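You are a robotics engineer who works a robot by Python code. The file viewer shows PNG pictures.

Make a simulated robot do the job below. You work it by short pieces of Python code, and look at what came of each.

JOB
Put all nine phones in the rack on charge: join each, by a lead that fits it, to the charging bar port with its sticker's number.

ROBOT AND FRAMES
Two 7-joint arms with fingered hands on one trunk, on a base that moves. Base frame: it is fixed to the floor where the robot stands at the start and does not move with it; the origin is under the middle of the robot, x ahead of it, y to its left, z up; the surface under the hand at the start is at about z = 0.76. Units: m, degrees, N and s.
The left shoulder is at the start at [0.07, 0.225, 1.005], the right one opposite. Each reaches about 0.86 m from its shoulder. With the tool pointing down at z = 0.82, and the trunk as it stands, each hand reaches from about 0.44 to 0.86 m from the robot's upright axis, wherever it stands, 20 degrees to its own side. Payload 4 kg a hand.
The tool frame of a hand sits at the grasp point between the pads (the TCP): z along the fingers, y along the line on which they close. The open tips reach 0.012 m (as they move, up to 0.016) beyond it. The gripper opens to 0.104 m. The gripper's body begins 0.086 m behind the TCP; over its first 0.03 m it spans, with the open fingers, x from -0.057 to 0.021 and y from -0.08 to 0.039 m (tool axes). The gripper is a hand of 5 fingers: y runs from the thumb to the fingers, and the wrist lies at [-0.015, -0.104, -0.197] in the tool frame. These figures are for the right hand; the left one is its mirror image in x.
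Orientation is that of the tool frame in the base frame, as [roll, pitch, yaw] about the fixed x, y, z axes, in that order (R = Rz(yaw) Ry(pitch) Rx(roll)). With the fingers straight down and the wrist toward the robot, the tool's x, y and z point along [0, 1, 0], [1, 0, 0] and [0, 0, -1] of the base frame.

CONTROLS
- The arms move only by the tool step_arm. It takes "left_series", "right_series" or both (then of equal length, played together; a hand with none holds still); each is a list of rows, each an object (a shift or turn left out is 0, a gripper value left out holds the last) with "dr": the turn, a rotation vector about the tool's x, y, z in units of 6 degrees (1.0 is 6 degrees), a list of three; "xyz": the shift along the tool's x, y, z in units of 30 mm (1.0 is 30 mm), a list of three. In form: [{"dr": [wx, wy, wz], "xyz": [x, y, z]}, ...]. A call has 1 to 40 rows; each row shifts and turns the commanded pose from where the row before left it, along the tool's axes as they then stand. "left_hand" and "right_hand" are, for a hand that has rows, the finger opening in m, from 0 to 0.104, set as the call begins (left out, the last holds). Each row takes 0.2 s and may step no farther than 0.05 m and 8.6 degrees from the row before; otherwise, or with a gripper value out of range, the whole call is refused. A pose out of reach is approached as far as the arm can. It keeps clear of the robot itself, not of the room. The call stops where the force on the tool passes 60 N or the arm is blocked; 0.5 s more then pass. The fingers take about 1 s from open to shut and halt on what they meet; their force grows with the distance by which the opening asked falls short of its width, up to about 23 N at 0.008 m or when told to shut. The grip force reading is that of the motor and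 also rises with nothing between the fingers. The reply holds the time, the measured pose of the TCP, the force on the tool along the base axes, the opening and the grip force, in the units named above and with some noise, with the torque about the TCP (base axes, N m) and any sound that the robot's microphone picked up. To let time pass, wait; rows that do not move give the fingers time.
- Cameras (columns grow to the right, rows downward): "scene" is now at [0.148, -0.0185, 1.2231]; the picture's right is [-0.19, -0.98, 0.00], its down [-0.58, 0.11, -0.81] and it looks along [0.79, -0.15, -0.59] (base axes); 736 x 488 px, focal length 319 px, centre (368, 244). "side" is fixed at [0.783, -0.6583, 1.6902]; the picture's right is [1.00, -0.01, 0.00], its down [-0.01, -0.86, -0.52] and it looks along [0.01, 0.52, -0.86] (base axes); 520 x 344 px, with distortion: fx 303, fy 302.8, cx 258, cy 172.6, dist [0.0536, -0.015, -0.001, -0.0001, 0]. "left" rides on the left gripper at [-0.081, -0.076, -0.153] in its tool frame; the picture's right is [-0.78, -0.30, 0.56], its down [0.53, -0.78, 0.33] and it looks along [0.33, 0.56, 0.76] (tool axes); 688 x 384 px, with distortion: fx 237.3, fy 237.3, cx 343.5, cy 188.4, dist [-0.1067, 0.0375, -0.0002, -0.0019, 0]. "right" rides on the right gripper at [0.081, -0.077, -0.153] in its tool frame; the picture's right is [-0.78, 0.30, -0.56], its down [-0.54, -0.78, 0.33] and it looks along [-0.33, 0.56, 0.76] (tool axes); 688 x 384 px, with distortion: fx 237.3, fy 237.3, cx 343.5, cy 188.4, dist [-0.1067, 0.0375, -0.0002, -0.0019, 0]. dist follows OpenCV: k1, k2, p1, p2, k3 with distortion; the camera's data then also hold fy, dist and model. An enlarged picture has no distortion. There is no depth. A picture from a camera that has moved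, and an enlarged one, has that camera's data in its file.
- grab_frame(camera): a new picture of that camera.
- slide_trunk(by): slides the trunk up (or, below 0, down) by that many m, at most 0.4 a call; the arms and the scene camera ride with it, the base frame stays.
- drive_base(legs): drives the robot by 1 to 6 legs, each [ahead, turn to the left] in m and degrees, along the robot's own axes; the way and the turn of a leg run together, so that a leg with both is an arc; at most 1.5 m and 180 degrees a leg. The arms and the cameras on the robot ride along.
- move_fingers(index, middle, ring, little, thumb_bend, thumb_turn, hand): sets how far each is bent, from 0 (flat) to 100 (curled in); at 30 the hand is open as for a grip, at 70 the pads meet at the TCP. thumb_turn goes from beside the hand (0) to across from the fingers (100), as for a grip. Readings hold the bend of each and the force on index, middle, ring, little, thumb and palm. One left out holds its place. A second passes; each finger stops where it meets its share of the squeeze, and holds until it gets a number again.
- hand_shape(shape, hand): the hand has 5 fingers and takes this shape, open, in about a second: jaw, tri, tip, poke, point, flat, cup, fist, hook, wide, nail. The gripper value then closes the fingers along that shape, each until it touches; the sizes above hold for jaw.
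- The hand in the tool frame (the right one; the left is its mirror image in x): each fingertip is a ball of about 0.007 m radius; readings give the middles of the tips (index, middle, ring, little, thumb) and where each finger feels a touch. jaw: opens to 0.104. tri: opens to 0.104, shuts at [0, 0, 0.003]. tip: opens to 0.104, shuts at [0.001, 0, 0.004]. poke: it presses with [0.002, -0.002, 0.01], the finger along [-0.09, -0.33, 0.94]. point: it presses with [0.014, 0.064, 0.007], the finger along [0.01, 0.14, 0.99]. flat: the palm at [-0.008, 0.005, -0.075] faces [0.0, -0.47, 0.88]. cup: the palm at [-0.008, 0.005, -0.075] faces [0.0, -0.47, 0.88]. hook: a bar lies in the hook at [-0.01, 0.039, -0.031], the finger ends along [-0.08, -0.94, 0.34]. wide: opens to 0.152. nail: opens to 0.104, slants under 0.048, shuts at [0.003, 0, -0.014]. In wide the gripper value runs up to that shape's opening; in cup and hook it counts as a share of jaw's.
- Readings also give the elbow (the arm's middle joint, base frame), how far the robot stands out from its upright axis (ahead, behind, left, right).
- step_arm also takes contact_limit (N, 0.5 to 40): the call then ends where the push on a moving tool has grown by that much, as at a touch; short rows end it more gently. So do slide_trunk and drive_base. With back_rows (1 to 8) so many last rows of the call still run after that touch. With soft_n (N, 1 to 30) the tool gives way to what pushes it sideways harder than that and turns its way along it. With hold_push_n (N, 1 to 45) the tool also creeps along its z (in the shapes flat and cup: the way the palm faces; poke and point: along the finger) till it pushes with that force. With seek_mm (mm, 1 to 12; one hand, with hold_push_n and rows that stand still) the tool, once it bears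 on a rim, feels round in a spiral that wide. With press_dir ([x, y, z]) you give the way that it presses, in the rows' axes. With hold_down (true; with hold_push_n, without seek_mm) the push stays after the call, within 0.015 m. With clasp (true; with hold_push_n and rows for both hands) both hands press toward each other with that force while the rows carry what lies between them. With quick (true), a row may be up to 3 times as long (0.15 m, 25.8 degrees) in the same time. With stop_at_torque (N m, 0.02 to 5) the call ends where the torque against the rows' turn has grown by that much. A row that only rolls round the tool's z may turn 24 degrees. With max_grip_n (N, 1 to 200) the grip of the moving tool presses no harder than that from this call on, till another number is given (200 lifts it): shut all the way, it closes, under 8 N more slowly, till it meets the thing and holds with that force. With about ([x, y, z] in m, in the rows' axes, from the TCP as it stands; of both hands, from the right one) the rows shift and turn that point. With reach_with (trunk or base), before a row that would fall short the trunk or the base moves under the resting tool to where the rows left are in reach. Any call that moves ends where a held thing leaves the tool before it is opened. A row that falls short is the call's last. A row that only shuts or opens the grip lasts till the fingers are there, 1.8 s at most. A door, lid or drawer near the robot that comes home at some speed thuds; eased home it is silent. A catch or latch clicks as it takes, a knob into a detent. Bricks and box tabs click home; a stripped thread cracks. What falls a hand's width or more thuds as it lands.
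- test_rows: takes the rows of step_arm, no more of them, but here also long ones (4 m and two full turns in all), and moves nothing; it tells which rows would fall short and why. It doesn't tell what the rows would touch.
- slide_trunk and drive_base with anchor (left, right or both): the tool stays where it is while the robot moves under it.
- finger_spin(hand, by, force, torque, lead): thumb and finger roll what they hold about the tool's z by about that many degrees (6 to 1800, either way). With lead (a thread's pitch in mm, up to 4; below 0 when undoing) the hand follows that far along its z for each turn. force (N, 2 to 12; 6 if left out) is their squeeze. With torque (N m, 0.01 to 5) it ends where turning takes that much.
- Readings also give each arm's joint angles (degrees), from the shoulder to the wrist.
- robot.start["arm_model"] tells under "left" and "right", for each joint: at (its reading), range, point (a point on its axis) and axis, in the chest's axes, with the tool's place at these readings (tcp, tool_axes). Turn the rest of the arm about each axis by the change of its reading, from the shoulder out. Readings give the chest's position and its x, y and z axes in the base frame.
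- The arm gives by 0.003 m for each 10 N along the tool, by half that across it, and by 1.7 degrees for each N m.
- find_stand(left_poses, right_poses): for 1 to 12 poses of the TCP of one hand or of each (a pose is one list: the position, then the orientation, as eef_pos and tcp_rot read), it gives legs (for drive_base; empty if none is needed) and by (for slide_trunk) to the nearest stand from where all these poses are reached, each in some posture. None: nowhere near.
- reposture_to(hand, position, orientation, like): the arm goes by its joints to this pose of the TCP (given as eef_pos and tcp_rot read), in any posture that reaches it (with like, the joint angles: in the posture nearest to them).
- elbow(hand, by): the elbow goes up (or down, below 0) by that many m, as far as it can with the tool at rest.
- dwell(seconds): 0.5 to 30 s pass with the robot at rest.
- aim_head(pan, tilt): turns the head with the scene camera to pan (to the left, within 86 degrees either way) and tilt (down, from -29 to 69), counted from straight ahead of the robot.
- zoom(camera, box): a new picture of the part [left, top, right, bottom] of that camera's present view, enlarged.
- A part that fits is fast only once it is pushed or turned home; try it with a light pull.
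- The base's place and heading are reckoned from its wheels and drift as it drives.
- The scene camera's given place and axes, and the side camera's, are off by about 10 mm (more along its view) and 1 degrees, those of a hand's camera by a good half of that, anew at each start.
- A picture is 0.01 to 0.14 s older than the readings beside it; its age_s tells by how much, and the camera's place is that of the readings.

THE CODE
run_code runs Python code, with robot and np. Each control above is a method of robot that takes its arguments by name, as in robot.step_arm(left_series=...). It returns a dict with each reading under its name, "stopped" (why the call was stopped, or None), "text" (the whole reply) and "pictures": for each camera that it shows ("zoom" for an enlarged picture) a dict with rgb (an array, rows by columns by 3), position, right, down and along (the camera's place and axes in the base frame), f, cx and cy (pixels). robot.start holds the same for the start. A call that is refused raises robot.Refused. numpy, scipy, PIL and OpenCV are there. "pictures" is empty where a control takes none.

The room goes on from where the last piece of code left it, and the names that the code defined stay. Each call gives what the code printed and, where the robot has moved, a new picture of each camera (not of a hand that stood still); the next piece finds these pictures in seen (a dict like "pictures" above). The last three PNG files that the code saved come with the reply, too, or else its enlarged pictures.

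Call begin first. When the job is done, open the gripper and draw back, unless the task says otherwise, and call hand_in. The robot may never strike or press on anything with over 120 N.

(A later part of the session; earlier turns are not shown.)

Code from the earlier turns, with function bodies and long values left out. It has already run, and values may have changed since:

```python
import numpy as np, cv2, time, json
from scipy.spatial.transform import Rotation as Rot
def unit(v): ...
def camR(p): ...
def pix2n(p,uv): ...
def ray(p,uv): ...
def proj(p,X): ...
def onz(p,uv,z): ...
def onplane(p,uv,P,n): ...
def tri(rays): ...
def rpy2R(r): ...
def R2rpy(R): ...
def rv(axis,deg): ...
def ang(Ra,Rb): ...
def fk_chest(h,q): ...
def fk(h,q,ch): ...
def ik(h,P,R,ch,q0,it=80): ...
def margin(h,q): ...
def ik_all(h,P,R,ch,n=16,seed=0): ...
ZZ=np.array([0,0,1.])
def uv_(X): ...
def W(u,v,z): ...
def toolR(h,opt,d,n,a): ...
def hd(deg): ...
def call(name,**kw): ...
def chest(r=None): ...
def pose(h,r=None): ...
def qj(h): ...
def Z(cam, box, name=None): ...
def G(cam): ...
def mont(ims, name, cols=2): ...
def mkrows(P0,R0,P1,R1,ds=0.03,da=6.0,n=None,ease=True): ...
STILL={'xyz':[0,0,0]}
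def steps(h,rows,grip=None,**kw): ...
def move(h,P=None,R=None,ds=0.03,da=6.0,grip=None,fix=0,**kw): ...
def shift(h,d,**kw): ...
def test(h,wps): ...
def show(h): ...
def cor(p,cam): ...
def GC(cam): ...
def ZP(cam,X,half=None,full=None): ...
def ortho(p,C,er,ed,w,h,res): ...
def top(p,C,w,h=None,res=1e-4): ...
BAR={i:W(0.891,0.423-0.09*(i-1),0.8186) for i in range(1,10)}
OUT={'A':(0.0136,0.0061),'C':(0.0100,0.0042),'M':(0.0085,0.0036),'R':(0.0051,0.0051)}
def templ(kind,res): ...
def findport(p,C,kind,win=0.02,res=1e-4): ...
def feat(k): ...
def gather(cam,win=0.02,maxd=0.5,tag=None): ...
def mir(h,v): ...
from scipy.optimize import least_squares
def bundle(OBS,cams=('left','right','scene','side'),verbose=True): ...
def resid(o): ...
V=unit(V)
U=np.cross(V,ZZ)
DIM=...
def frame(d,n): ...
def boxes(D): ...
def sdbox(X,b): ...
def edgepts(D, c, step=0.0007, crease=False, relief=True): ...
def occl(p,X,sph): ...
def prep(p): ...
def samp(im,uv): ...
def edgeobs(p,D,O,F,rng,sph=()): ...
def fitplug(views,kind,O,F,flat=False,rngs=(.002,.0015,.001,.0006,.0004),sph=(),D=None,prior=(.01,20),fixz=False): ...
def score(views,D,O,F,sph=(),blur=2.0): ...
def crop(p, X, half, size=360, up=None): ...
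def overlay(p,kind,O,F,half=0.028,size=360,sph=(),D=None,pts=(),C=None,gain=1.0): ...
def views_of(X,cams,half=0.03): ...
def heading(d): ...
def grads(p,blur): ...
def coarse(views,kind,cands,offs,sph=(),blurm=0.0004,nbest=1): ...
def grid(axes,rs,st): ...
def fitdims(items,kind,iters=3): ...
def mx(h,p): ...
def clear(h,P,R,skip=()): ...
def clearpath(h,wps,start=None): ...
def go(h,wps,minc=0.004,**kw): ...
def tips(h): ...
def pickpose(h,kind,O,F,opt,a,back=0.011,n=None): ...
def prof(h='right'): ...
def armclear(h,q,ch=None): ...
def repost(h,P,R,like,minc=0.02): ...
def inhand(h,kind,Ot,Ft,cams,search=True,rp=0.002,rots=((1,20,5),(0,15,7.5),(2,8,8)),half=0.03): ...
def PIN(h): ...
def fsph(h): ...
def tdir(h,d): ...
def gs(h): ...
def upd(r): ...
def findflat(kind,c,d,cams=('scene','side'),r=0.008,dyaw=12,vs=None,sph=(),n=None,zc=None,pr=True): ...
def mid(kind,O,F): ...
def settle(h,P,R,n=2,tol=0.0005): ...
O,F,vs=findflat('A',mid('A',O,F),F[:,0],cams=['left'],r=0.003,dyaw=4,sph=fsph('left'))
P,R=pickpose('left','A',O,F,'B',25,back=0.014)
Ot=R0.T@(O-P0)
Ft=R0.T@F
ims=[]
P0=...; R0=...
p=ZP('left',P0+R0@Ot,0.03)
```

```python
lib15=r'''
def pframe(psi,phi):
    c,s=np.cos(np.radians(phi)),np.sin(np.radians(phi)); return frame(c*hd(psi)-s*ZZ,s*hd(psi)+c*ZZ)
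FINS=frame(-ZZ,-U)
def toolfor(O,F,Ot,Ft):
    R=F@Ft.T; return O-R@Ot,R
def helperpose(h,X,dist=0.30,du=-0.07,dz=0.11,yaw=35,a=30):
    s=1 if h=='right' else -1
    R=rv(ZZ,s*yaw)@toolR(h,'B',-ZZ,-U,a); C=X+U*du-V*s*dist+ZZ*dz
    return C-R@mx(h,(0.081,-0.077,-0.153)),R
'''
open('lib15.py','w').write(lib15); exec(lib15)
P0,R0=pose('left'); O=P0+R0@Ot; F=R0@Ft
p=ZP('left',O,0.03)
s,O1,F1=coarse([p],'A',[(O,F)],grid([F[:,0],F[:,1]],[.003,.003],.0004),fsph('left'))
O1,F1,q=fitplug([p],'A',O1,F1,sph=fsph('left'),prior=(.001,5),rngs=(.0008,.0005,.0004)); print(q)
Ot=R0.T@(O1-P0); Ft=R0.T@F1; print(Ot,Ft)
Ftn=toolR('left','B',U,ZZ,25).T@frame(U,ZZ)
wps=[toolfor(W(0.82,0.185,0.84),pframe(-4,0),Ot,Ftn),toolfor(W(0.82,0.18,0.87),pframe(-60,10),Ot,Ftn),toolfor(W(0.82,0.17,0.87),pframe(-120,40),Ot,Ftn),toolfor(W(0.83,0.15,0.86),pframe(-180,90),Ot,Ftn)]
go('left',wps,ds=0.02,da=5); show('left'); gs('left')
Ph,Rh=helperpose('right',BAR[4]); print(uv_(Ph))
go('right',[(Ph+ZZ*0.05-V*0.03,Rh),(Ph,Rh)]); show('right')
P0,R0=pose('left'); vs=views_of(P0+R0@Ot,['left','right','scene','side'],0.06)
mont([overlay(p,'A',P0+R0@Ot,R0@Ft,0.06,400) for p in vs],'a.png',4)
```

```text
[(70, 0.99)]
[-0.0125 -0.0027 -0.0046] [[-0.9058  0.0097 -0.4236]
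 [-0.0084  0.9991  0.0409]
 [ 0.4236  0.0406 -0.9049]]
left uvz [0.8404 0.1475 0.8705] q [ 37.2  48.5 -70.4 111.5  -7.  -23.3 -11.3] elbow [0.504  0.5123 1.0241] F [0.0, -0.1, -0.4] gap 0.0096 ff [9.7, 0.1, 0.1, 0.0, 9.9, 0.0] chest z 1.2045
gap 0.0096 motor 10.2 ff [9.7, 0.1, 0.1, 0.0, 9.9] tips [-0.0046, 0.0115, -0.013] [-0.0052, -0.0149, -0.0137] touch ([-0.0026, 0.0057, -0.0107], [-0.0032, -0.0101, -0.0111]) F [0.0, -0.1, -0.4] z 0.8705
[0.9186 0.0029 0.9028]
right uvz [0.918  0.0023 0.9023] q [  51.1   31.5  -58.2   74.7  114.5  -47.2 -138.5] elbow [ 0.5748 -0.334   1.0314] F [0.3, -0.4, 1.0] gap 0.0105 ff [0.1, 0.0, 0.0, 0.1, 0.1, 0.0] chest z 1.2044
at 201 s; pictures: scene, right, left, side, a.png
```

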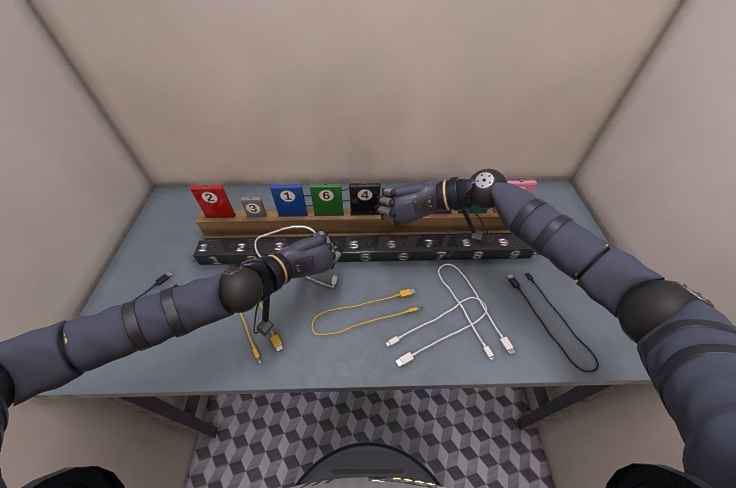

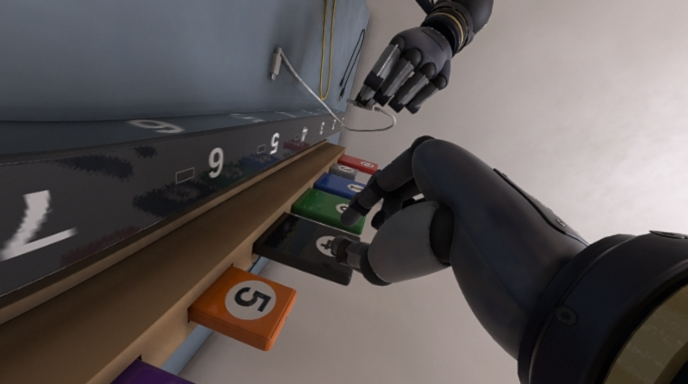

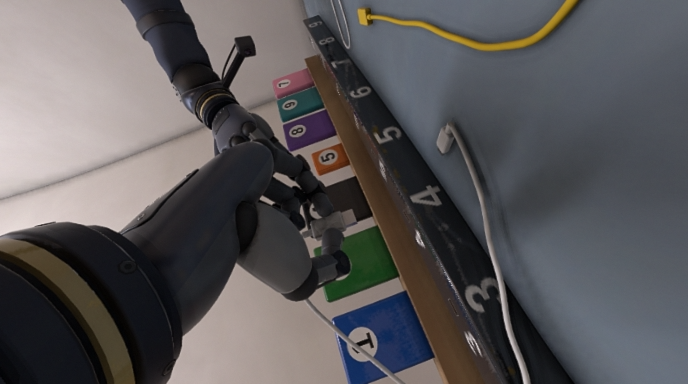

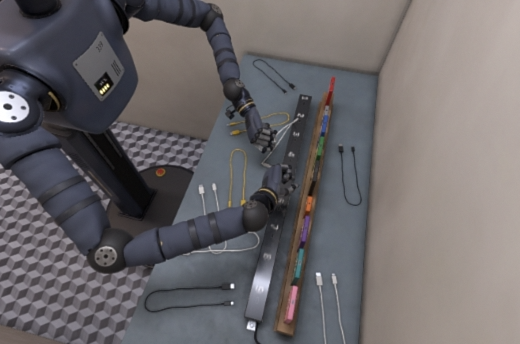

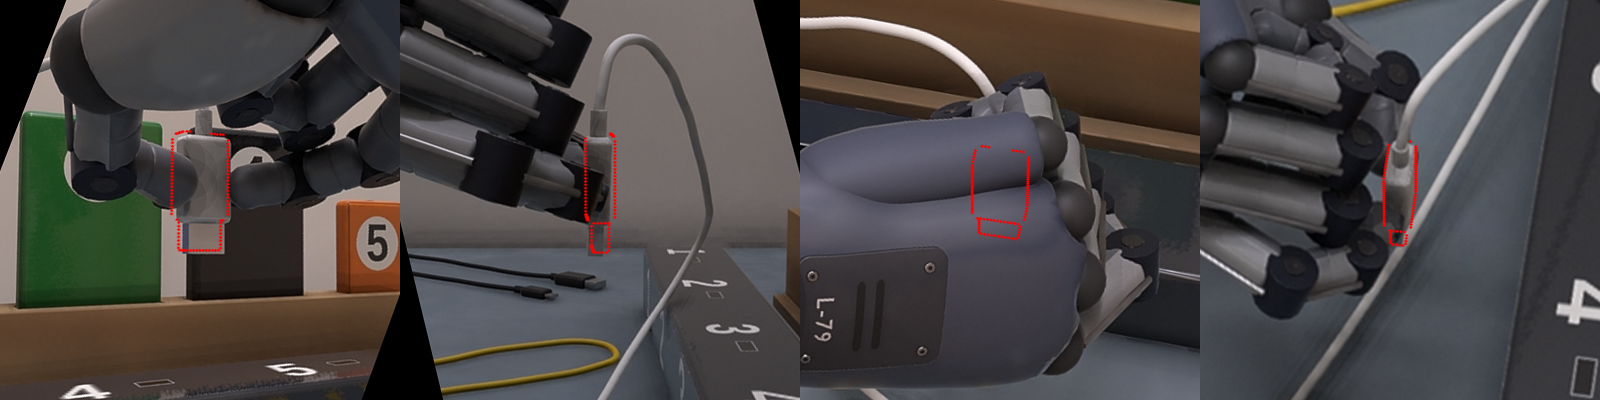

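```python
lib16=r'''
import itertools
def shifted(p,s):
    q={k:v for k,v in p.items()}; q['position']=p['position']+s; return q
def fixview(p,k,win=0.008,smin=0.5):
    C,kind=feat(k); X,s=findport(p,C,kind,win,1.2e-4); d=unit(C-p['position']); e=C-X; e-=d*(e@d)
    if s<smin or np.linalg.norm(e)>0.004: q=dict(p); q['sig']=0.0012; q['fx']=('fail',round(s,2)); return q
    q=shifted(p,e); q['sig']=0.0001; q['fx']=(round(s,2),np.round(uv_(e)*1000,1).tolist()); return q
def fitmulti(views,kind,O,F,sph=(),rngs=(.001,.0007,.0005,.0004),prior=(.003,8),xtra=None,wshell=1.0):
    D=DIM[kind]; O0,F0=O.copy(),F.copy(); n=len(views)
    S=np.array([p.get('s0',np.zeros(2)) for p in views],float); sig=np.array([p.get('sig',0.0012) for p in views])
    for p in views: prep(p)
    sv=lambda i,s:shifted(views[i],views[i]['right']*s[0]+views[i]['down']*s[1])
    for rng in rngs:
        ob=[edgeobs(sv(i,S[i]),D,O,F,rng,sph) for i in range(n)]
        def res(x):
            o=O+x[:3]; f=Rot.from_rotvec(x[3:6]).as_matrix()@F; s=S+x[6:].reshape(n,2); e=[]
            for i,b in enumerate(ob):
                if b is None: continue
                p=views[i]; r=np.sum((proj(p,o+b['P']@f.T-p['right']*s[i,0]-p['down']*s[i,1])-b['uv'])*b['n'],1)*b['mpp']/max(0.00015,b['mpp']*0.7)
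                c=max(1.0,rng/0.0005); r=np.sign(r)*c*np.sqrt(np.log1p((r/c)**2))
                e.append(r*b['w']*0.4*np.where(b['I']==1,wshell,1))
            e+=[(o-O0)/prior[0],Rot.from_matrix(f@F0.T).as_rotvec()/np.radians(prior[1]),(s/sig[:,None]).ravel()]
            if xtra: e.append(xtra(o,f))
            return np.concatenate(e)
        x=least_squares(res,np.zeros(6+2*n),x_scale=[1e-3]*3+[.05]*3+[1e-3]*2*n,max_nfev=30).x
        O=O+x[:3]; F=Rot.from_rotvec(x[3:6]).as_matrix()@F; S=S+x[6:].reshape(n,2)
    vs=[sv(i,S[i]) for i in range(n)]; q=[]
    for p in vs:
        b=edgeobs(p,D,O,F,.0004,sph)
        q.append((0,0) if b is None else (len(b['w']),round(float(np.mean((b['w']>0.3)&(np.abs(np.sum((proj(p,O+b['P']@F.T)-b['uv'])*b['n'],1))*b['mpp']<0.00035))),2)))
    return O,F,vs,q,S
def search(views,kind,O,F,piv,sph,rots,rp=0.003):
    # each view gets its own image shift; the turn is shared
    best=None
    for a in itertools.product(*[np.arange(-m,m+.1,s) for m,s in rots]):
        Q=Rot.from_rotvec(F@np.radians(a)).as_matrix(); o,f=piv+Q@(O-piv),Q@F; sc=0; os_=[]
        for p in views:
            try: s,o1,_=coarse([p],kind,[(o,f)],grid([p['right'],p['down']],[rp,rp],0.0005),sph)
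            except IndexError: s,o1=0,o
            sc+=s; os_.append(o1)
        sc-=0.0006*np.linalg.norm(a)
        if best is None or sc>best[0]: best=(sc,o,f,os_)
    sc,o,f,os_=best
    A=np.eye(3)/0.002**2; b=A@o
    for p,o1 in zip(views,os_):
        d=unit(o1-p['position']); M=(np.eye(3)-np.outer(d,d))/(p.get('sig',.0012)**2+.0004**2); A=A+M; b=b+M@o1
    O=np.linalg.solve(A,b)
    for p,o1 in zip(views,os_):
        d=unit(o1-p['position']); e=O-o1; e=e-d*(e@d); p['s0']=np.array([e@p['right'],e@p['down']])
    return O,f
G_={}
def measure(h,k,cams,rots=((0,1),(0,1),(0,1)),half=0.03,rp=0.003,draw=True,size=440):
    g=G_[h]; kind=g['kind']; P,R=pose(h); off=g.get('off',np.zeros(3)); O=P+R@g['Ot']+off; F=R@g['Ft']; sph=[(c+off,r) for c,r in fsph(h)]
    C=feat(k)[0] if k else O; tip=O+F[:,0]*DIM[kind]['ls']; ctr=(O-F[:,0]*DIM[kind]['L']+C)/2 if k else O-F[:,0]*0.006
    half=max(half,np.linalg.norm(ctr-C)+0.012)
    vs=[fixview(p,k) if k else p for p in views_of(ctr,cams,half)]
    O,F=search(vs,kind,O,F,P+R@PIN(h)+off,sph,rots,rp)
    O,F,vs,q,S=fitmulti(vs,kind,O,F,sph)
    own=[p for p in vs if p['cam']==h]
    if own:
        raw=cor(own[0],h); off=own[0]['position']-raw['position']
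    g.update(off=off,Ot=R.T@(O-off-P),Ft=R.T@F,O=O,F=F,vs=vs,P=P,R=R)
    tip=O+F[:,0]*DIM[kind]['ls']; w=Rot.from_matrix(F@ftarget(kind,F).T).as_rotvec()
    print('tip-port mm',np.round(uv_(tip-C)*1000,2),'rot uvz',np.round(np.degrees(uv_(w)),1),q,[p.get('fx') for p in vs],'S',np.round(S*1000,1).tolist(),'pinch',np.round(g['Ft'].T@(PIN(h)-g['Ot'])*1000,1))
    if draw:
        pts=[]
        if k: a,b=OUT[feat(k)[1]]; pts=[C+V*a/2*i+U*b/2*j for i in(-1,1) for j in(-1,1)]
        g['ims']=[overlay(p,kind,O,F,half*0.85,size,sph=sph,pts=pts,C=ctr,gain=1.5) for p in vs]
    return tip-C,w
def ftarget(kind,F):
    if kind=='R': return frame(-ZZ,F[:,2])
    return FINS if F[:,2]@U<0 else frame(-ZZ,U)
def align(h,k,above,rot=True):
    g=G_[h]; C=feat(k)[0]; P,R=pose(h); O=P+R@g['Ot']+g['off']; F=R@g['Ft']; Fn=ftarget(g['kind'],F) if rot else F
    On=C+ZZ*above-Fn[:,0]*DIM[g['kind']]['ls']; return toolfor(On-g['off'],Fn,g['Ot'],g['Ft'])
'''
open('lib16.py','w').write(lib16); exec(lib16)
G_['left']=dict(kind='A',Ot=Ot,Ft=Ft,off=np.zeros(3))
P,R=align('left',('b',4),0.025); go('left',[(P,R)],ds=0.015); show('left')
t0=time.time(); measure('left',('b',4),['left','right'],rots=((8,8),(8,4),(8,4))); print(time.time()-t0)
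mont(G_['left']['ims'],'a.png')
```

```text
left uvz [0.8999 0.1375 0.8432] q [ 43.5  41.7 -73.9  95.   -3.2 -12.5 -13. ] elbow [0.5399 0.4801 1.0189] F [-1.3, -0.4, -0.3] gap 0.0104 ff [10.6, 0.0, 0.0, 0.0, 10.5, 0.0] chest z 1.2044
tip-port mm [ 0.69 -1.2  23.39] rot uvz [-0.4  0.3 -6.5] [(79, 0.87), (71, 0.56)] [(0.59, [-0.3, -0.5, -0.3]), (0.77, [0.8, -0.2, -0.1])] S [[-0.0, 0.0], [-0.0, -0.0]] pinch [-15.2   2.7   6.2]
3.8538784980773926
at 202 s; pictures: scene, left, side, a.png
```

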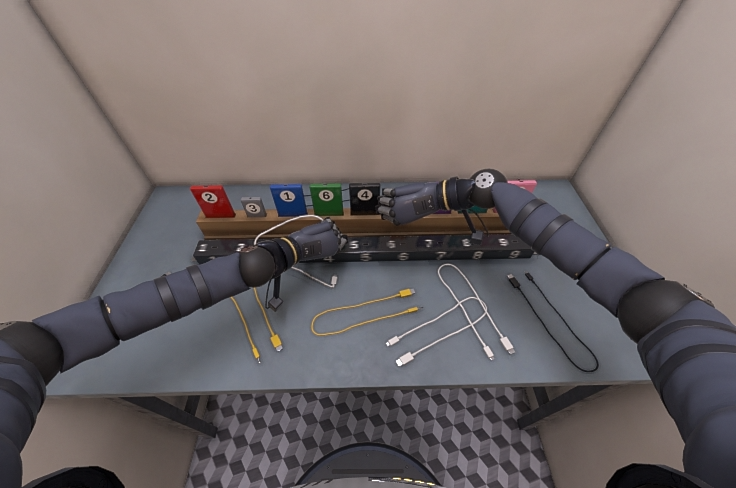

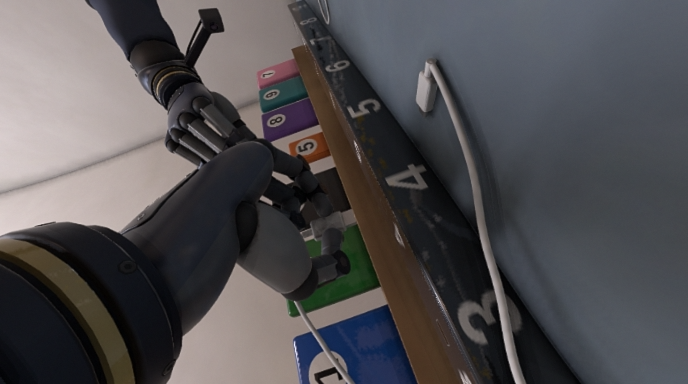

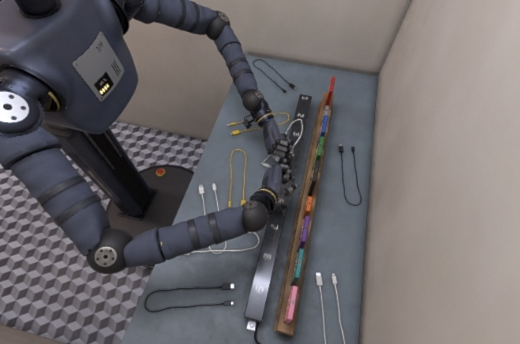

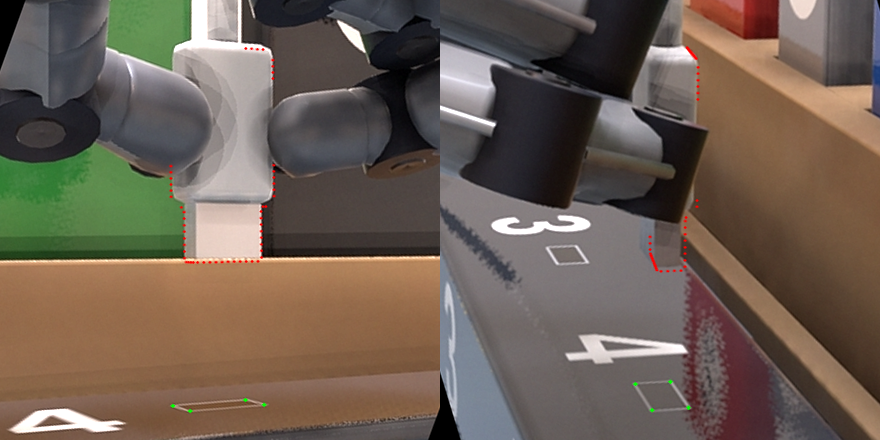

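```python
src=open('lib8.py').read()
i=src.index('def edgeobs'); j=src.index('def fitplug')
lib17=src[i:j].replace("edgepts(D,F.T@(p['position']-O))","edgepts(D,F.T@(p['position']-O),0.0005,crease=True)")
i=src.index('def overlay'); j=src.index('def views_of')
lib17+=src[i:j].replace("0.001); X=O","0.001,crease=True); X=O")
open('lib17.py','w').write(lib17); exec(lib17)
for it in range(2): measure('left',('b',4),['left','right'],rots=((8,4),(0,4),(0,4)))
g=G_['left']
ims=[]
for p in g['vs']:
    C=g['O']+g['F'][:,0]*0.003
    ims+=[np.clip(crop(p,C,0.012,400)['rgb']*1.5,0,255).astype(np.uint8),overlay(p,'A',g['O'],g['F'],0.012,400,C=C,gain=1.5)]
mont(ims,'a.png',4)
```

```text
tip-port mm [-0.24 -0.77 23.47] rot uvz [-0.1  1.6 -4.3] [(127, 0.89), (101, 0.78)] [(0.59, [-0.3, -0.5, -0.4]), (0.74, [0.8, -0.2, -0.0])] S [[-0.1, 0.0], [-0.1, -0.0]] pinch [-15.    2.7   5.9]
tip-port mm [-0.27 -0.7  23.49] rot uvz [ 0.   1.5 -3.7] [(127, 0.89), (100, 0.78)] [(0.59, [-0.3, -0.5, -0.4]), (0.74, [0.8, -0.2, -0.0])] S [[-0.1, 0.0], [-0.1, -0.0]] pinch [-15.    2.6   5.9]
at 202 s; pictures: a.png
```

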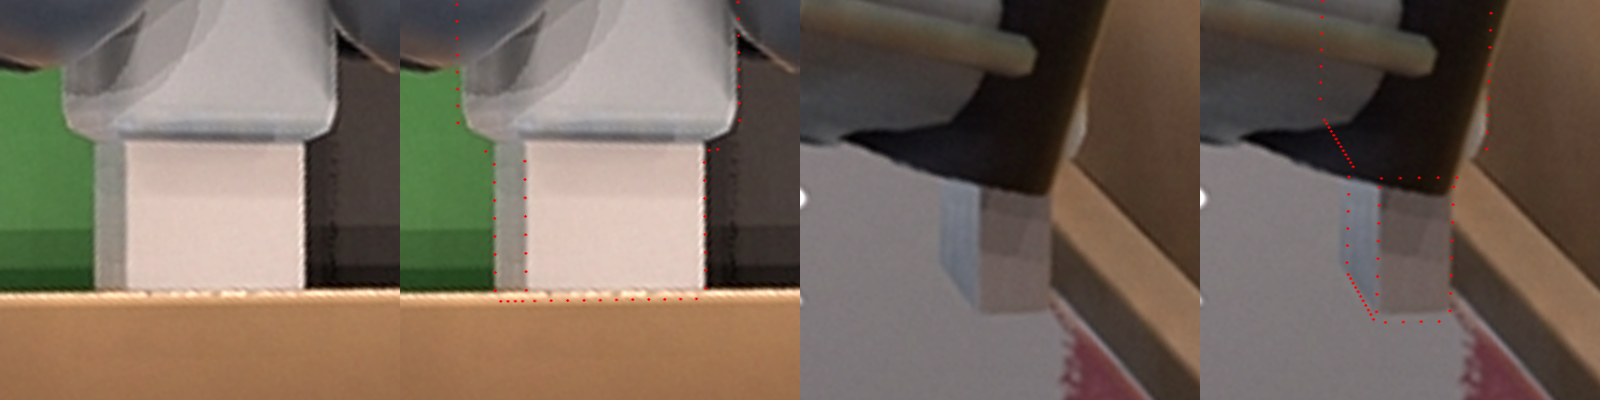

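```python
def shots(h,half=0.014,size=400):
    g=G_[h]; ims=[]
    for p in g['vs']:
        C=g['O']+g['F'][:,0]*0.006
        ims+=[np.clip(crop(p,C,half,size)['rgb']*1.5,0,255).astype(np.uint8),overlay(p,g['kind'],g['O'],g['F'],half,size,C=C,gain=1.5)]
    return ims
P,R=align('left',('b',4),0.004,rot=False); r=move('left',P,R,ds=0.008); steps('left',[STILL]*2)
for it in range(2): measure('left',('b',4),['left','right'],rots=((6,2),(0,4),(0,4)))
mont(shots('left'),'a.png',4)
```

```text
tip-port mm [-0.17 -1.99  4.88] rot uvz [-4.7  0.8 -0.9] [(116, 0.91), (84, 0.86)] [('fail', 0), (0.62, [0.8, -0.2, -0.1])] S [[0.5, -0.0], [0.0, 0.0]] pinch [-13.1   0.5   5.8]
tip-port mm [ 0.21 -2.66  4.99] rot uvz [-5.1 -0.1 -0.8] [(145, 0.92), (86, 0.74)] [('fail', 0.09), (0.59, [0.8, -0.2, -0.0])] S [[0.2, -0.3], [0.0, 0.0]] pinch [-13.3   0.3   6.1]
at 204 s; pictures: scene, left, side, a.png
```

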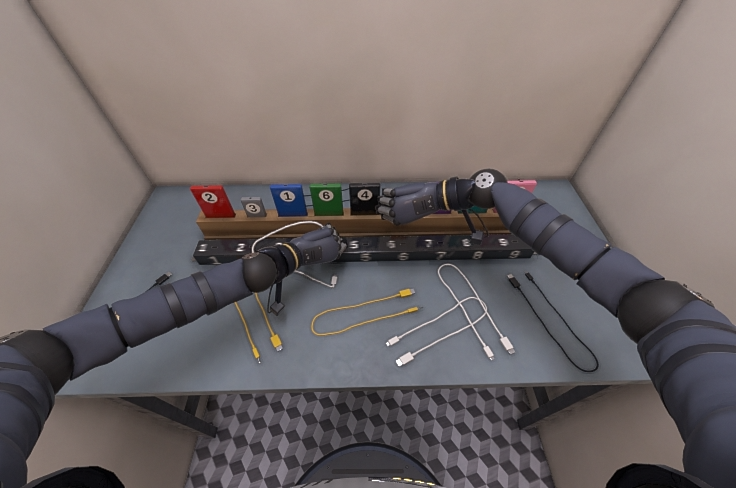

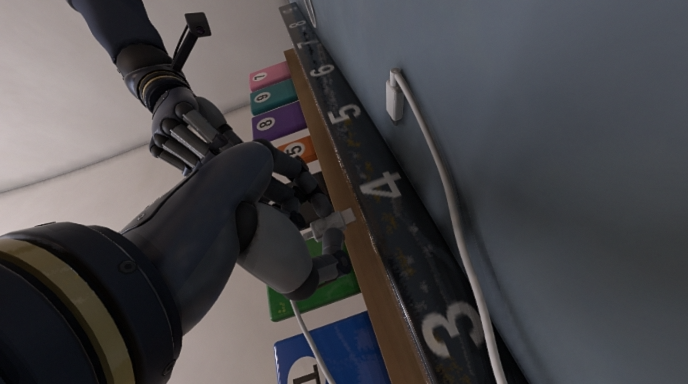

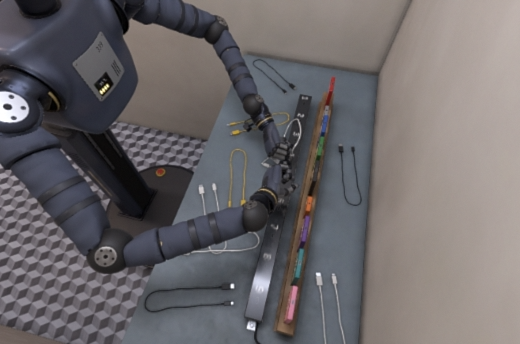

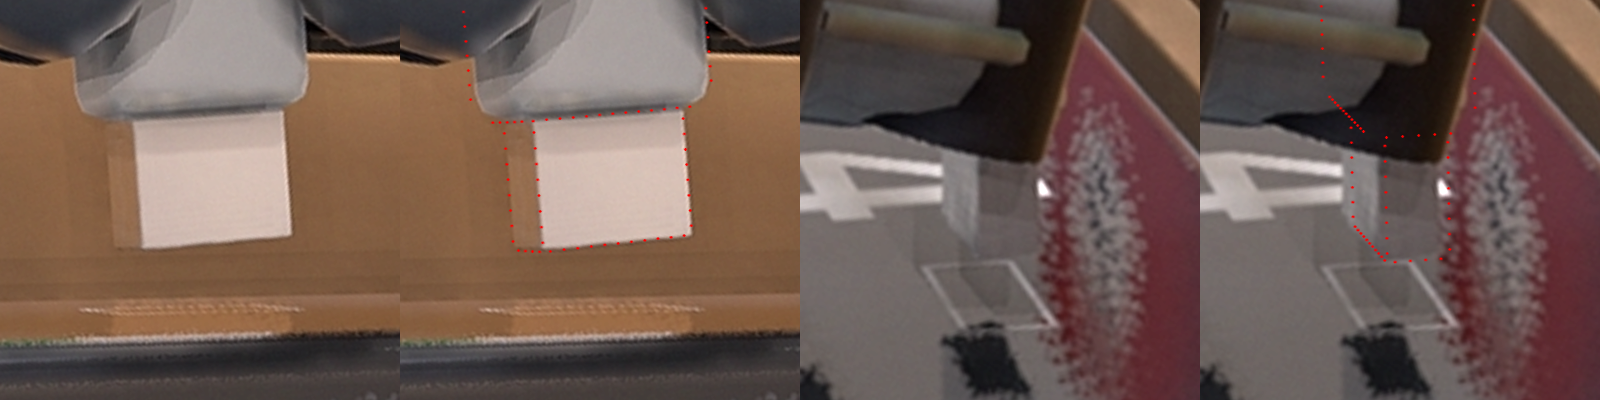

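```python
lib18=r'''
def portpoly(k,grow=0):
    C,kind=feat(k); a,b=OUT[kind]; a+=grow; b+=grow
    if kind=='R': return np.array([C+V*a/2*np.cos(t)+U*a/2*np.sin(t) for t in np.linspace(0,2*np.pi,24,endpoint=False)])
    return np.array([C+V*a/2*i+U*b/2*j for i,j in((-1,-1),(-1,1),(1,1),(1,-1))])
def fixview(p,k,win=0.0028,smin=0.35):
    C,kind=feat(k); half=0.012; n=240; res=2*half/n; c=crop(p,C,half,n)
    T=np.zeros((n*4,n*4),np.uint8); f=lambda g:((proj(c,portpoly(k,g))*4-.5)*16).astype(np.int32)
    cv2.fillPoly(T,[f(0.0005)],255,cv2.LINE_8,4); cv2.fillPoly(T,[f(-0.0005)],0,cv2.LINE_8,4)
    T=cv2.resize(T.astype(np.float32),(n,n),interpolation=cv2.INTER_AREA)
    mpp=((C-p['position'])@p['along'])/p['f']; sb=max(1.0,0.8*mpp/res)
    hp=lambda a,s:cv2.GaussianBlur(a,(0,0),s)-cv2.GaussianBlur(a,(0,0),s*3+2)
    T=hp(T,sb*1.2); g=hp(c['rgb'].astype(np.float32).min(2),1.0); g=np.tanh(g/25)
    uv=proj(c,portpoly(k)); x0,y0=np.floor(uv.min(0)-7).astype(int); x1,y1=np.ceil(uv.max(0)+7).astype(int); w=int(win/res)
    m=cv2.matchTemplate(g[y0-w:y1+w,x0-w:x1+w],T[y0:y1,x0:x1],cv2.TM_CCOEFF_NORMED)
    y,x=np.unravel_index(np.argmax(m),m.shape); s=float(m[y,x])
    if s<smin or x in(0,2*w) or y in(0,2*w): q=dict(p); q['sig']=0.0012; q['fx']=('fail',round(s,2)); return q
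    e=-((x-w)*c['right']+(y-w)*c['down'])*res
    q=shifted(p,e); q['sig']=0.0001; q['fx']=(round(s,2),np.round(uv_(e)*1000,1).tolist()); return q
def shots(h,half=0.014,size=400,k=None):
    g=G_[h]; ims=[]
    for p in g['vs']:
        C=g['O']+g['F'][:,0]*0.006
        ims+=[np.clip(crop(p,C,half,size)['rgb']*1.5,0,255).astype(np.uint8),overlay(p,g['kind'],g['O'],g['F'],half,size,C=C,gain=1.5,pts=portpoly(k)[::(6 if feat(k)[1]=='R' else 1)] if k else ())]
    return ims
'''
open('lib18.py','w').write(lib18); exec(lib18)
gs('left')
measure('left',('b',4),['left','right'],rots=((0,2),(0,4),(0,4)))
P,R=align('left',('b',4),0.006); r=move('left',P,R,ds=0.008); steps('left',[STILL]*2); gs('left')
for it in range(2): measure('left',('b',4),['left','right'],rots=((4,2),(0,4),(4,4)))
mont(shots('left',k=('b',4)),'a.png',4)
```

```text
gap 0.0104 motor 10.5 ff [10.4, 0.1, 0.0, 0.0, 10.5] tips [-0.0039, 0.0111, -0.0139] [-0.0036, -0.0154, -0.0148] touch ([-0.0004, 0.0067, -0.0097], [-0.0022, -0.0091, -0.0098]) F [0.2, 0.1, -0.3] z 0.8227
tip-port mm [ 0.65 -1.94  4.6 ] rot uvz [-5.5 -0.4 -1.3] [(150, 0.93), (91, 0.64)] [(0.66, [0.3, 0.5, -0.8]), (0.6, [0.8, -0.2, 0.0])] S [[-0.1, 0.0], [-0.1, -0.0]] pinch [-13.2   0.4   6. ]
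gap 0.0103 motor 10.2 ff [10.2, 0.1, 0.1, 0.0, 10.2] tips [-0.0026, 0.0113, -0.0129] [-0.0036, -0.0154, -0.0148] touch ([-0.0014, 0.0067, -0.0096], [-0.0021, -0.0093, -0.0101]) F [0.6, 1.2, -0.5] z 0.8233
tip-port mm [-0.42  0.04  5.59] rot uvz [ 0.2  0.2 -0.2] [(147, 0.98), (37, 1.0)] [(0.79, [-0.1, -0.1, -0.7]), (0.7, [0.8, -0.2, -0.1])] S [[0.0, -0.0], [0.0, 0.0]] pinch [-12.9   3.    5.8]
tip-port mm [-0.72  0.08  5.57] rot uvz [0.5 0.7 0.1] [(148, 0.97), (38, 1.0)] [(0.78, [-0.2, -0.1, -0.7]), (0.71, [0.8, -0.2, -0.1])] S [[0.0, -0.0], [0.0, 0.0]] pinch [-12.9   3.    5.8]
at 206 s; pictures: scene, left, side, a.png
```

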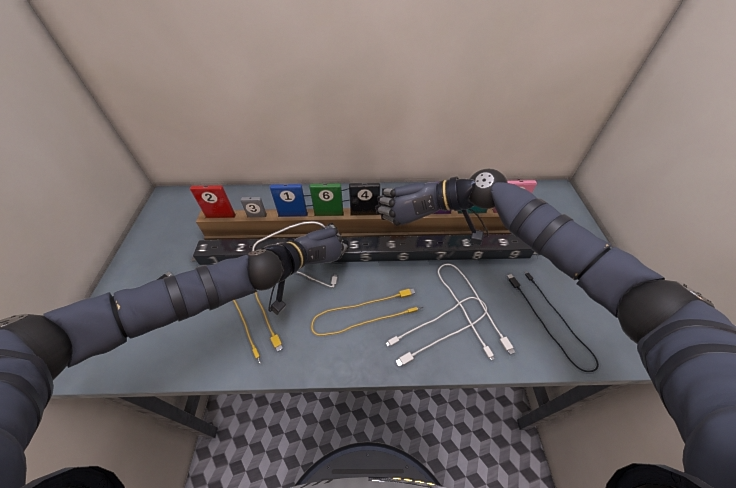

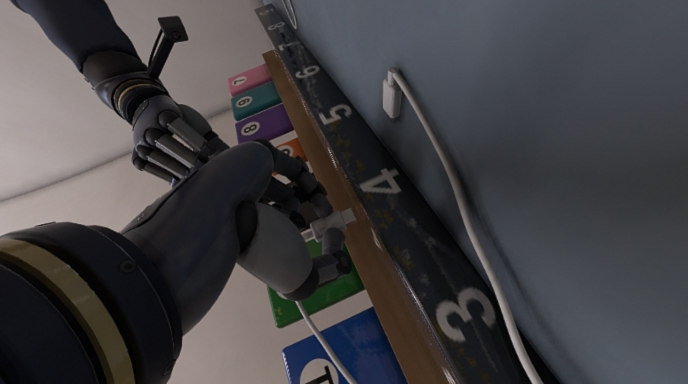

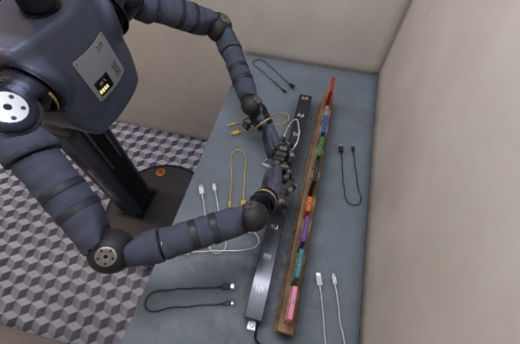

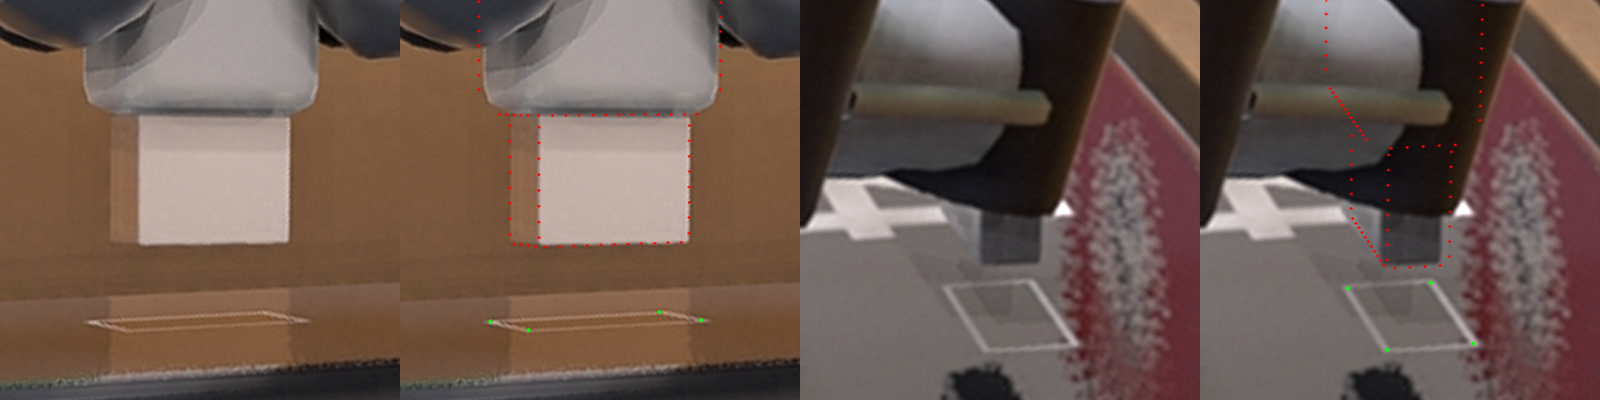

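```python
def look(h,k,cams,half=0.016,size=400,dz=0.005):
    C=feat(k)[0]+ZZ*dz; return [np.clip(crop(p,C,half,size)['rgb']*1.5,0,255).astype(np.uint8) for p in views_of(C,cams,half*1.5)]
z0=pose('left')[0][2]
r=shift('left',U*0.00135-V*0.00037-ZZ*0.003); steps('left',[STILL]*2)
ims=look('left',('b',4),['left','right'])
r=shift('left',-ZZ*0.012,ds=0.001,contact_limit=2); gs('left'); print('down mm',(z0-pose('left')[0][2])*1000, r.get('sound'))
ims+=look('left',('b',4),['left','right'])
mont(ims,'a.png',4)
print(r['text'][-400:])
```

```text
STOPPED: stopped in row 9 (left hand): the force on the tool changed by as much as was asked; the commanded pose now lies on the row's line, as far along as the tool got
gap 0.0104 motor 12.5 ff [13.0, 0.1, 0.0, 0.0, 13.1] tips [-0.0031, 0.0118, -0.0136] [-0.0036, -0.0144, -0.0148] touch ([-0.0003, 0.0072, -0.0093], [-0.0005, -0.0086, -0.0109]) F [-0.1, -0.7, 0.0] z 0.8153
down mm 8.000000000000007 None

robot x, y, heading: [0.2847, -0.0183, -15.3]
stands out: [0.661, 0.27, 0.493, 0.464]
chest position: [0.2844, -0.0168, 1.2043]
chest axes: [[0.966, -0.2584, -0.0001], [0.2584, 0.966, 0.0], [0.0001, 0.0, 1.0]]
head pan, tilt: [-0.1, 50.1]
stopped in row 9 (left hand): the force on the tool changed by as much as was asked; the commanded pose now lies on the row's line, as far along as the tool got
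at 209 s; pictures: scene, left, side, a.png
```

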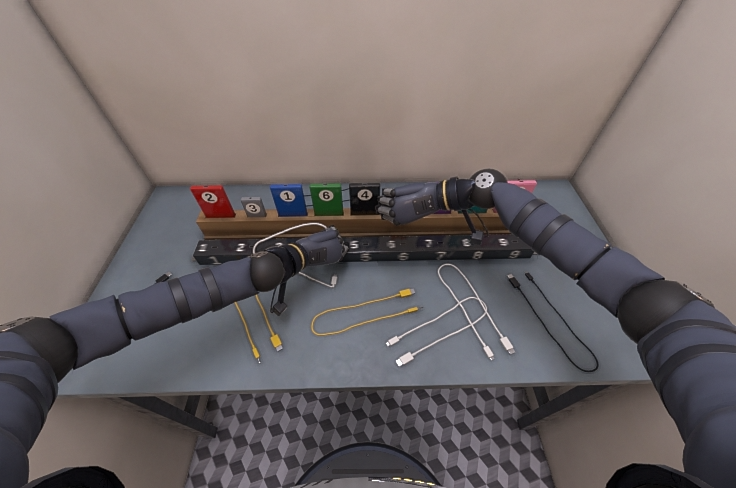

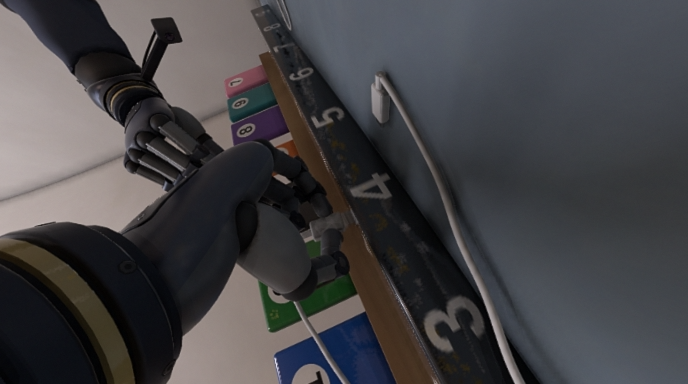

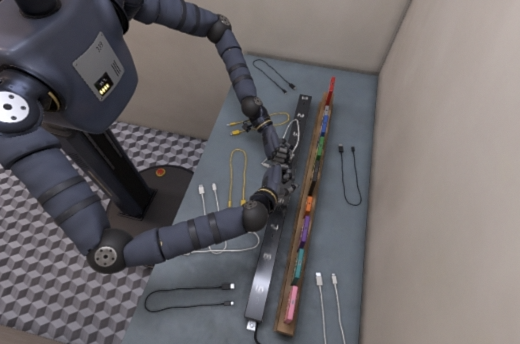

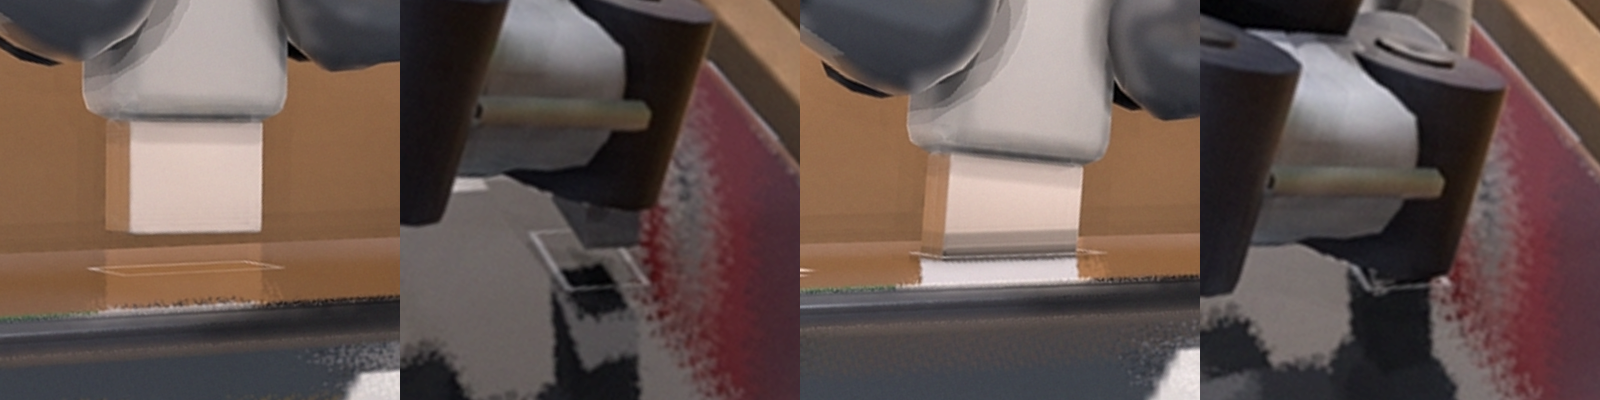

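```python
r=shift('left',V*0.0008); 
r=shift('left',-ZZ*0.010,ds=0.001,contact_limit=6); gs('left'); print('down mm',(z0-pose('left')[0][2])*1000, r.get('sound'))
print([k for k in r if k not in robot.start])
ims=look('left',('b',4),['left','right'],half=0.022,dz=0.01,size=500)
mont(ims,'a.png',4)
print(r['text'][-400:])
```

```text
STOPPED: stopped in row 7 (left hand): the force on the tool changed by as much as was asked; the commanded pose now lies on the row's line, as far along as the tool got
gap 0.0097 motor 22.9 ff [21.7, 0.0, 0.0, 0.0, 20.0] tips [-0.0035, 0.013, -0.0124] [-0.0022, -0.0135, -0.0154] touch ([0.0004, 0.0074, -0.0084], [0.001, -0.0088, -0.0089]) F [-1.9, -1.7, 1.9] z 0.8151
down mm 8.199999999999985 None
['left_touch', "left joints allow a turn about the tool's z of", 'stopped in row 7 (left hand)']
 y, heading: [0.2847, -0.0183, -15.3]
stands out: [0.661, 0.27, 0.492, 0.464]
chest position: [0.2842, -0.0159, 1.2042]
chest axes: [[0.9661, -0.2583, 0.0003], [0.2583, 0.9661, 0.0003], [-0.0003, -0.0002, 1.0]]
head pan, tilt: [-0.1, 50.1]
stopped in row 7 (left hand): the force on the tool changed by as much as was asked; the commanded pose now lies on the row's line, as far along as the tool got
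at 211 s; pictures: scene, side, a.png
```

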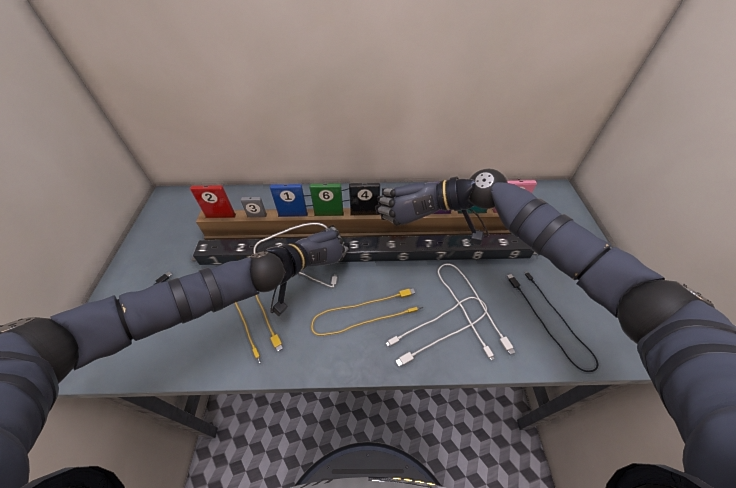

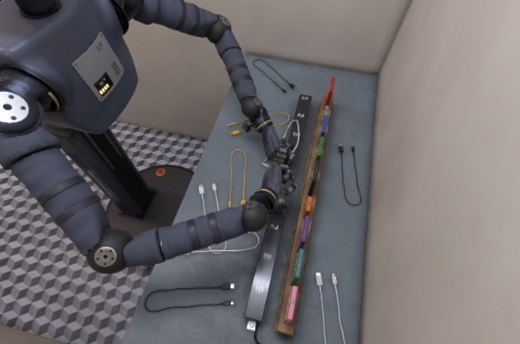

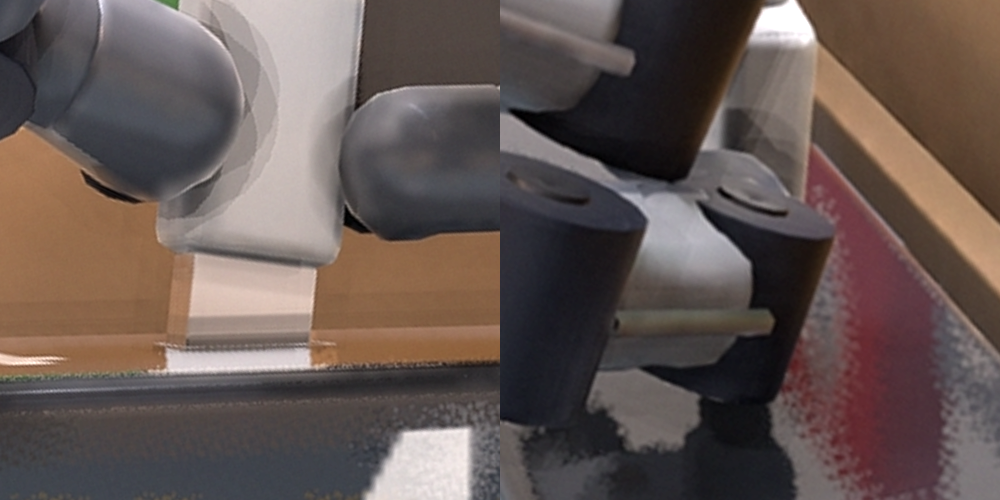

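```python
e,w=measure('left',('b',4),['left','right'],rots=((4,4),(4,4),(8,2)))
ims=list(G_['left']['ims'])
g=G_['left']; print(uv_(g['F'][:,0]))
P,R=align('left',('b',4),e[2]+0.0003); P0,R0=pose('left'); print(uv_(P-P0),ang(R0,R))
mont(ims,'a.png',4)
```

```text
tip-port mm [ 0.29  3.1  -3.15] rot uvz [ 3.4  1.  -3.4] [(145, 0.74), (42, 1.0)] [(0.49, [0.7, 1.8, -2.7]), ('fail', 0.15)] S [[-0.0, 0.0], [-0.7, -0.1]] pinch [-11.6   3.8   5.1]
[-0.0157  0.0597 -0.9981]
[-0.0004 -0.0016  0.0007] 4.890222663015458
at 211 s; pictures: a.png
```

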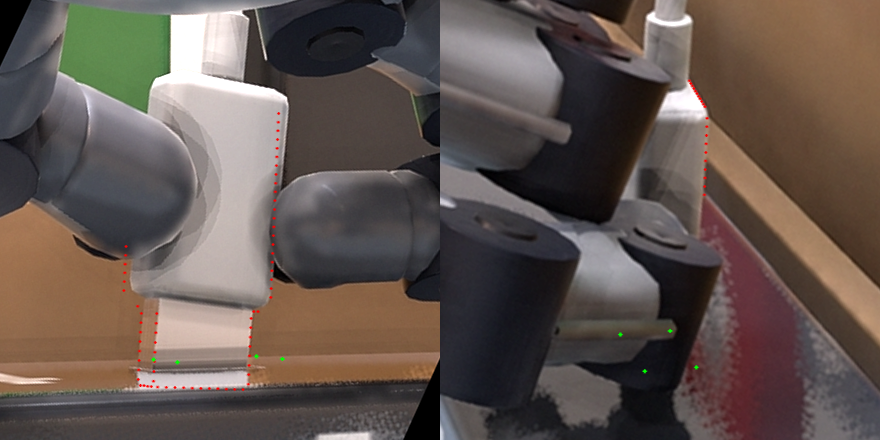

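```python
def turn_about(h,X,Q,extra=np.zeros(3),**kw):
    P0,R0=pose(h); return steps(h,mkrows(P0,R0,X+Q@(P0-X)+extra,Q@R0,0.002,1.5)+[STILL],**kw)
r=steps('left',[STILL]*2,grip=0.0,max_grip_n=14); gs('left')
r=turn_about('left',BAR[4]-ZZ*0.001,rv(U,-5),ZZ*0.0005); gs('left')
ims=look('left',('b',4),['left'],half=0.022,dz=0.014,size=400)
r=steps('left',[STILL]*8,hold_push_n=6,press_dir=tdir('left',-ZZ)); gs('left'); print('down mm',(z0-pose('left')[0][2])*1000, r.get('left_mean force')); print(r['text'][-300:])
ims+=look('left',('b',4),['left','right'],half=0.022,dz=0.014,size=400)
mont(ims,'a.png',4)
```

```text
gap 0.0098 motor 14.8 ff [15.2, 0.0, 0.1, 0.1, 14.4] tips [-0.0031, 0.0115, -0.0126] [-0.004, -0.0153, -0.0142] touch ([-0.0007, 0.0065, -0.0098], [-0.0006, -0.0091, -0.0085]) F [-0.6, -1.8, 4.1] z 0.8159
gap 0.0098 motor 14.2 ff [14.8, 0.0, 0.1, 0.0, 12.6] tips [-0.0031, 0.0115, -0.0126] [-0.004, -0.0153, -0.0142] touch ([-0.0012, 0.007, -0.0084], [-0.0013, -0.0091, -0.0094]) F [-0.5, -1.3, 2.5] z 0.8158
gap 0.0099 motor 13.9 ff [15.2, 0.0, 0.0, 0.0, 12.8] tips [-0.0031, 0.0115, -0.0126] [-0.004, -0.0154, -0.0144] touch ([-0.0007, 0.0071, -0.0089], [-0.0011, -0.0093, -0.0101]) F [-0.1, -1.8, 5.9] z 0.8146
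down mm 8.700000000000042 [-0.52, -1.65, 4.92]
, -70.0]
trunk travel left (down, up): [-0.699, 0.241]
robot x, y, heading: [0.2847, -0.0183, -15.3]
stands out: [0.661, 0.27, 0.495, 0.464]
chest position: [0.2839, -0.0159, 1.2043]
chest axes: [[0.966, -0.2584, 0.0005], [0.2584, 0.966, 0.0004], [-0.0006, -0.0002, 1.0]]
head pan, tilt: [-0.1, 50.1]
at 215 s; pictures: scene, left, side, a.png
```

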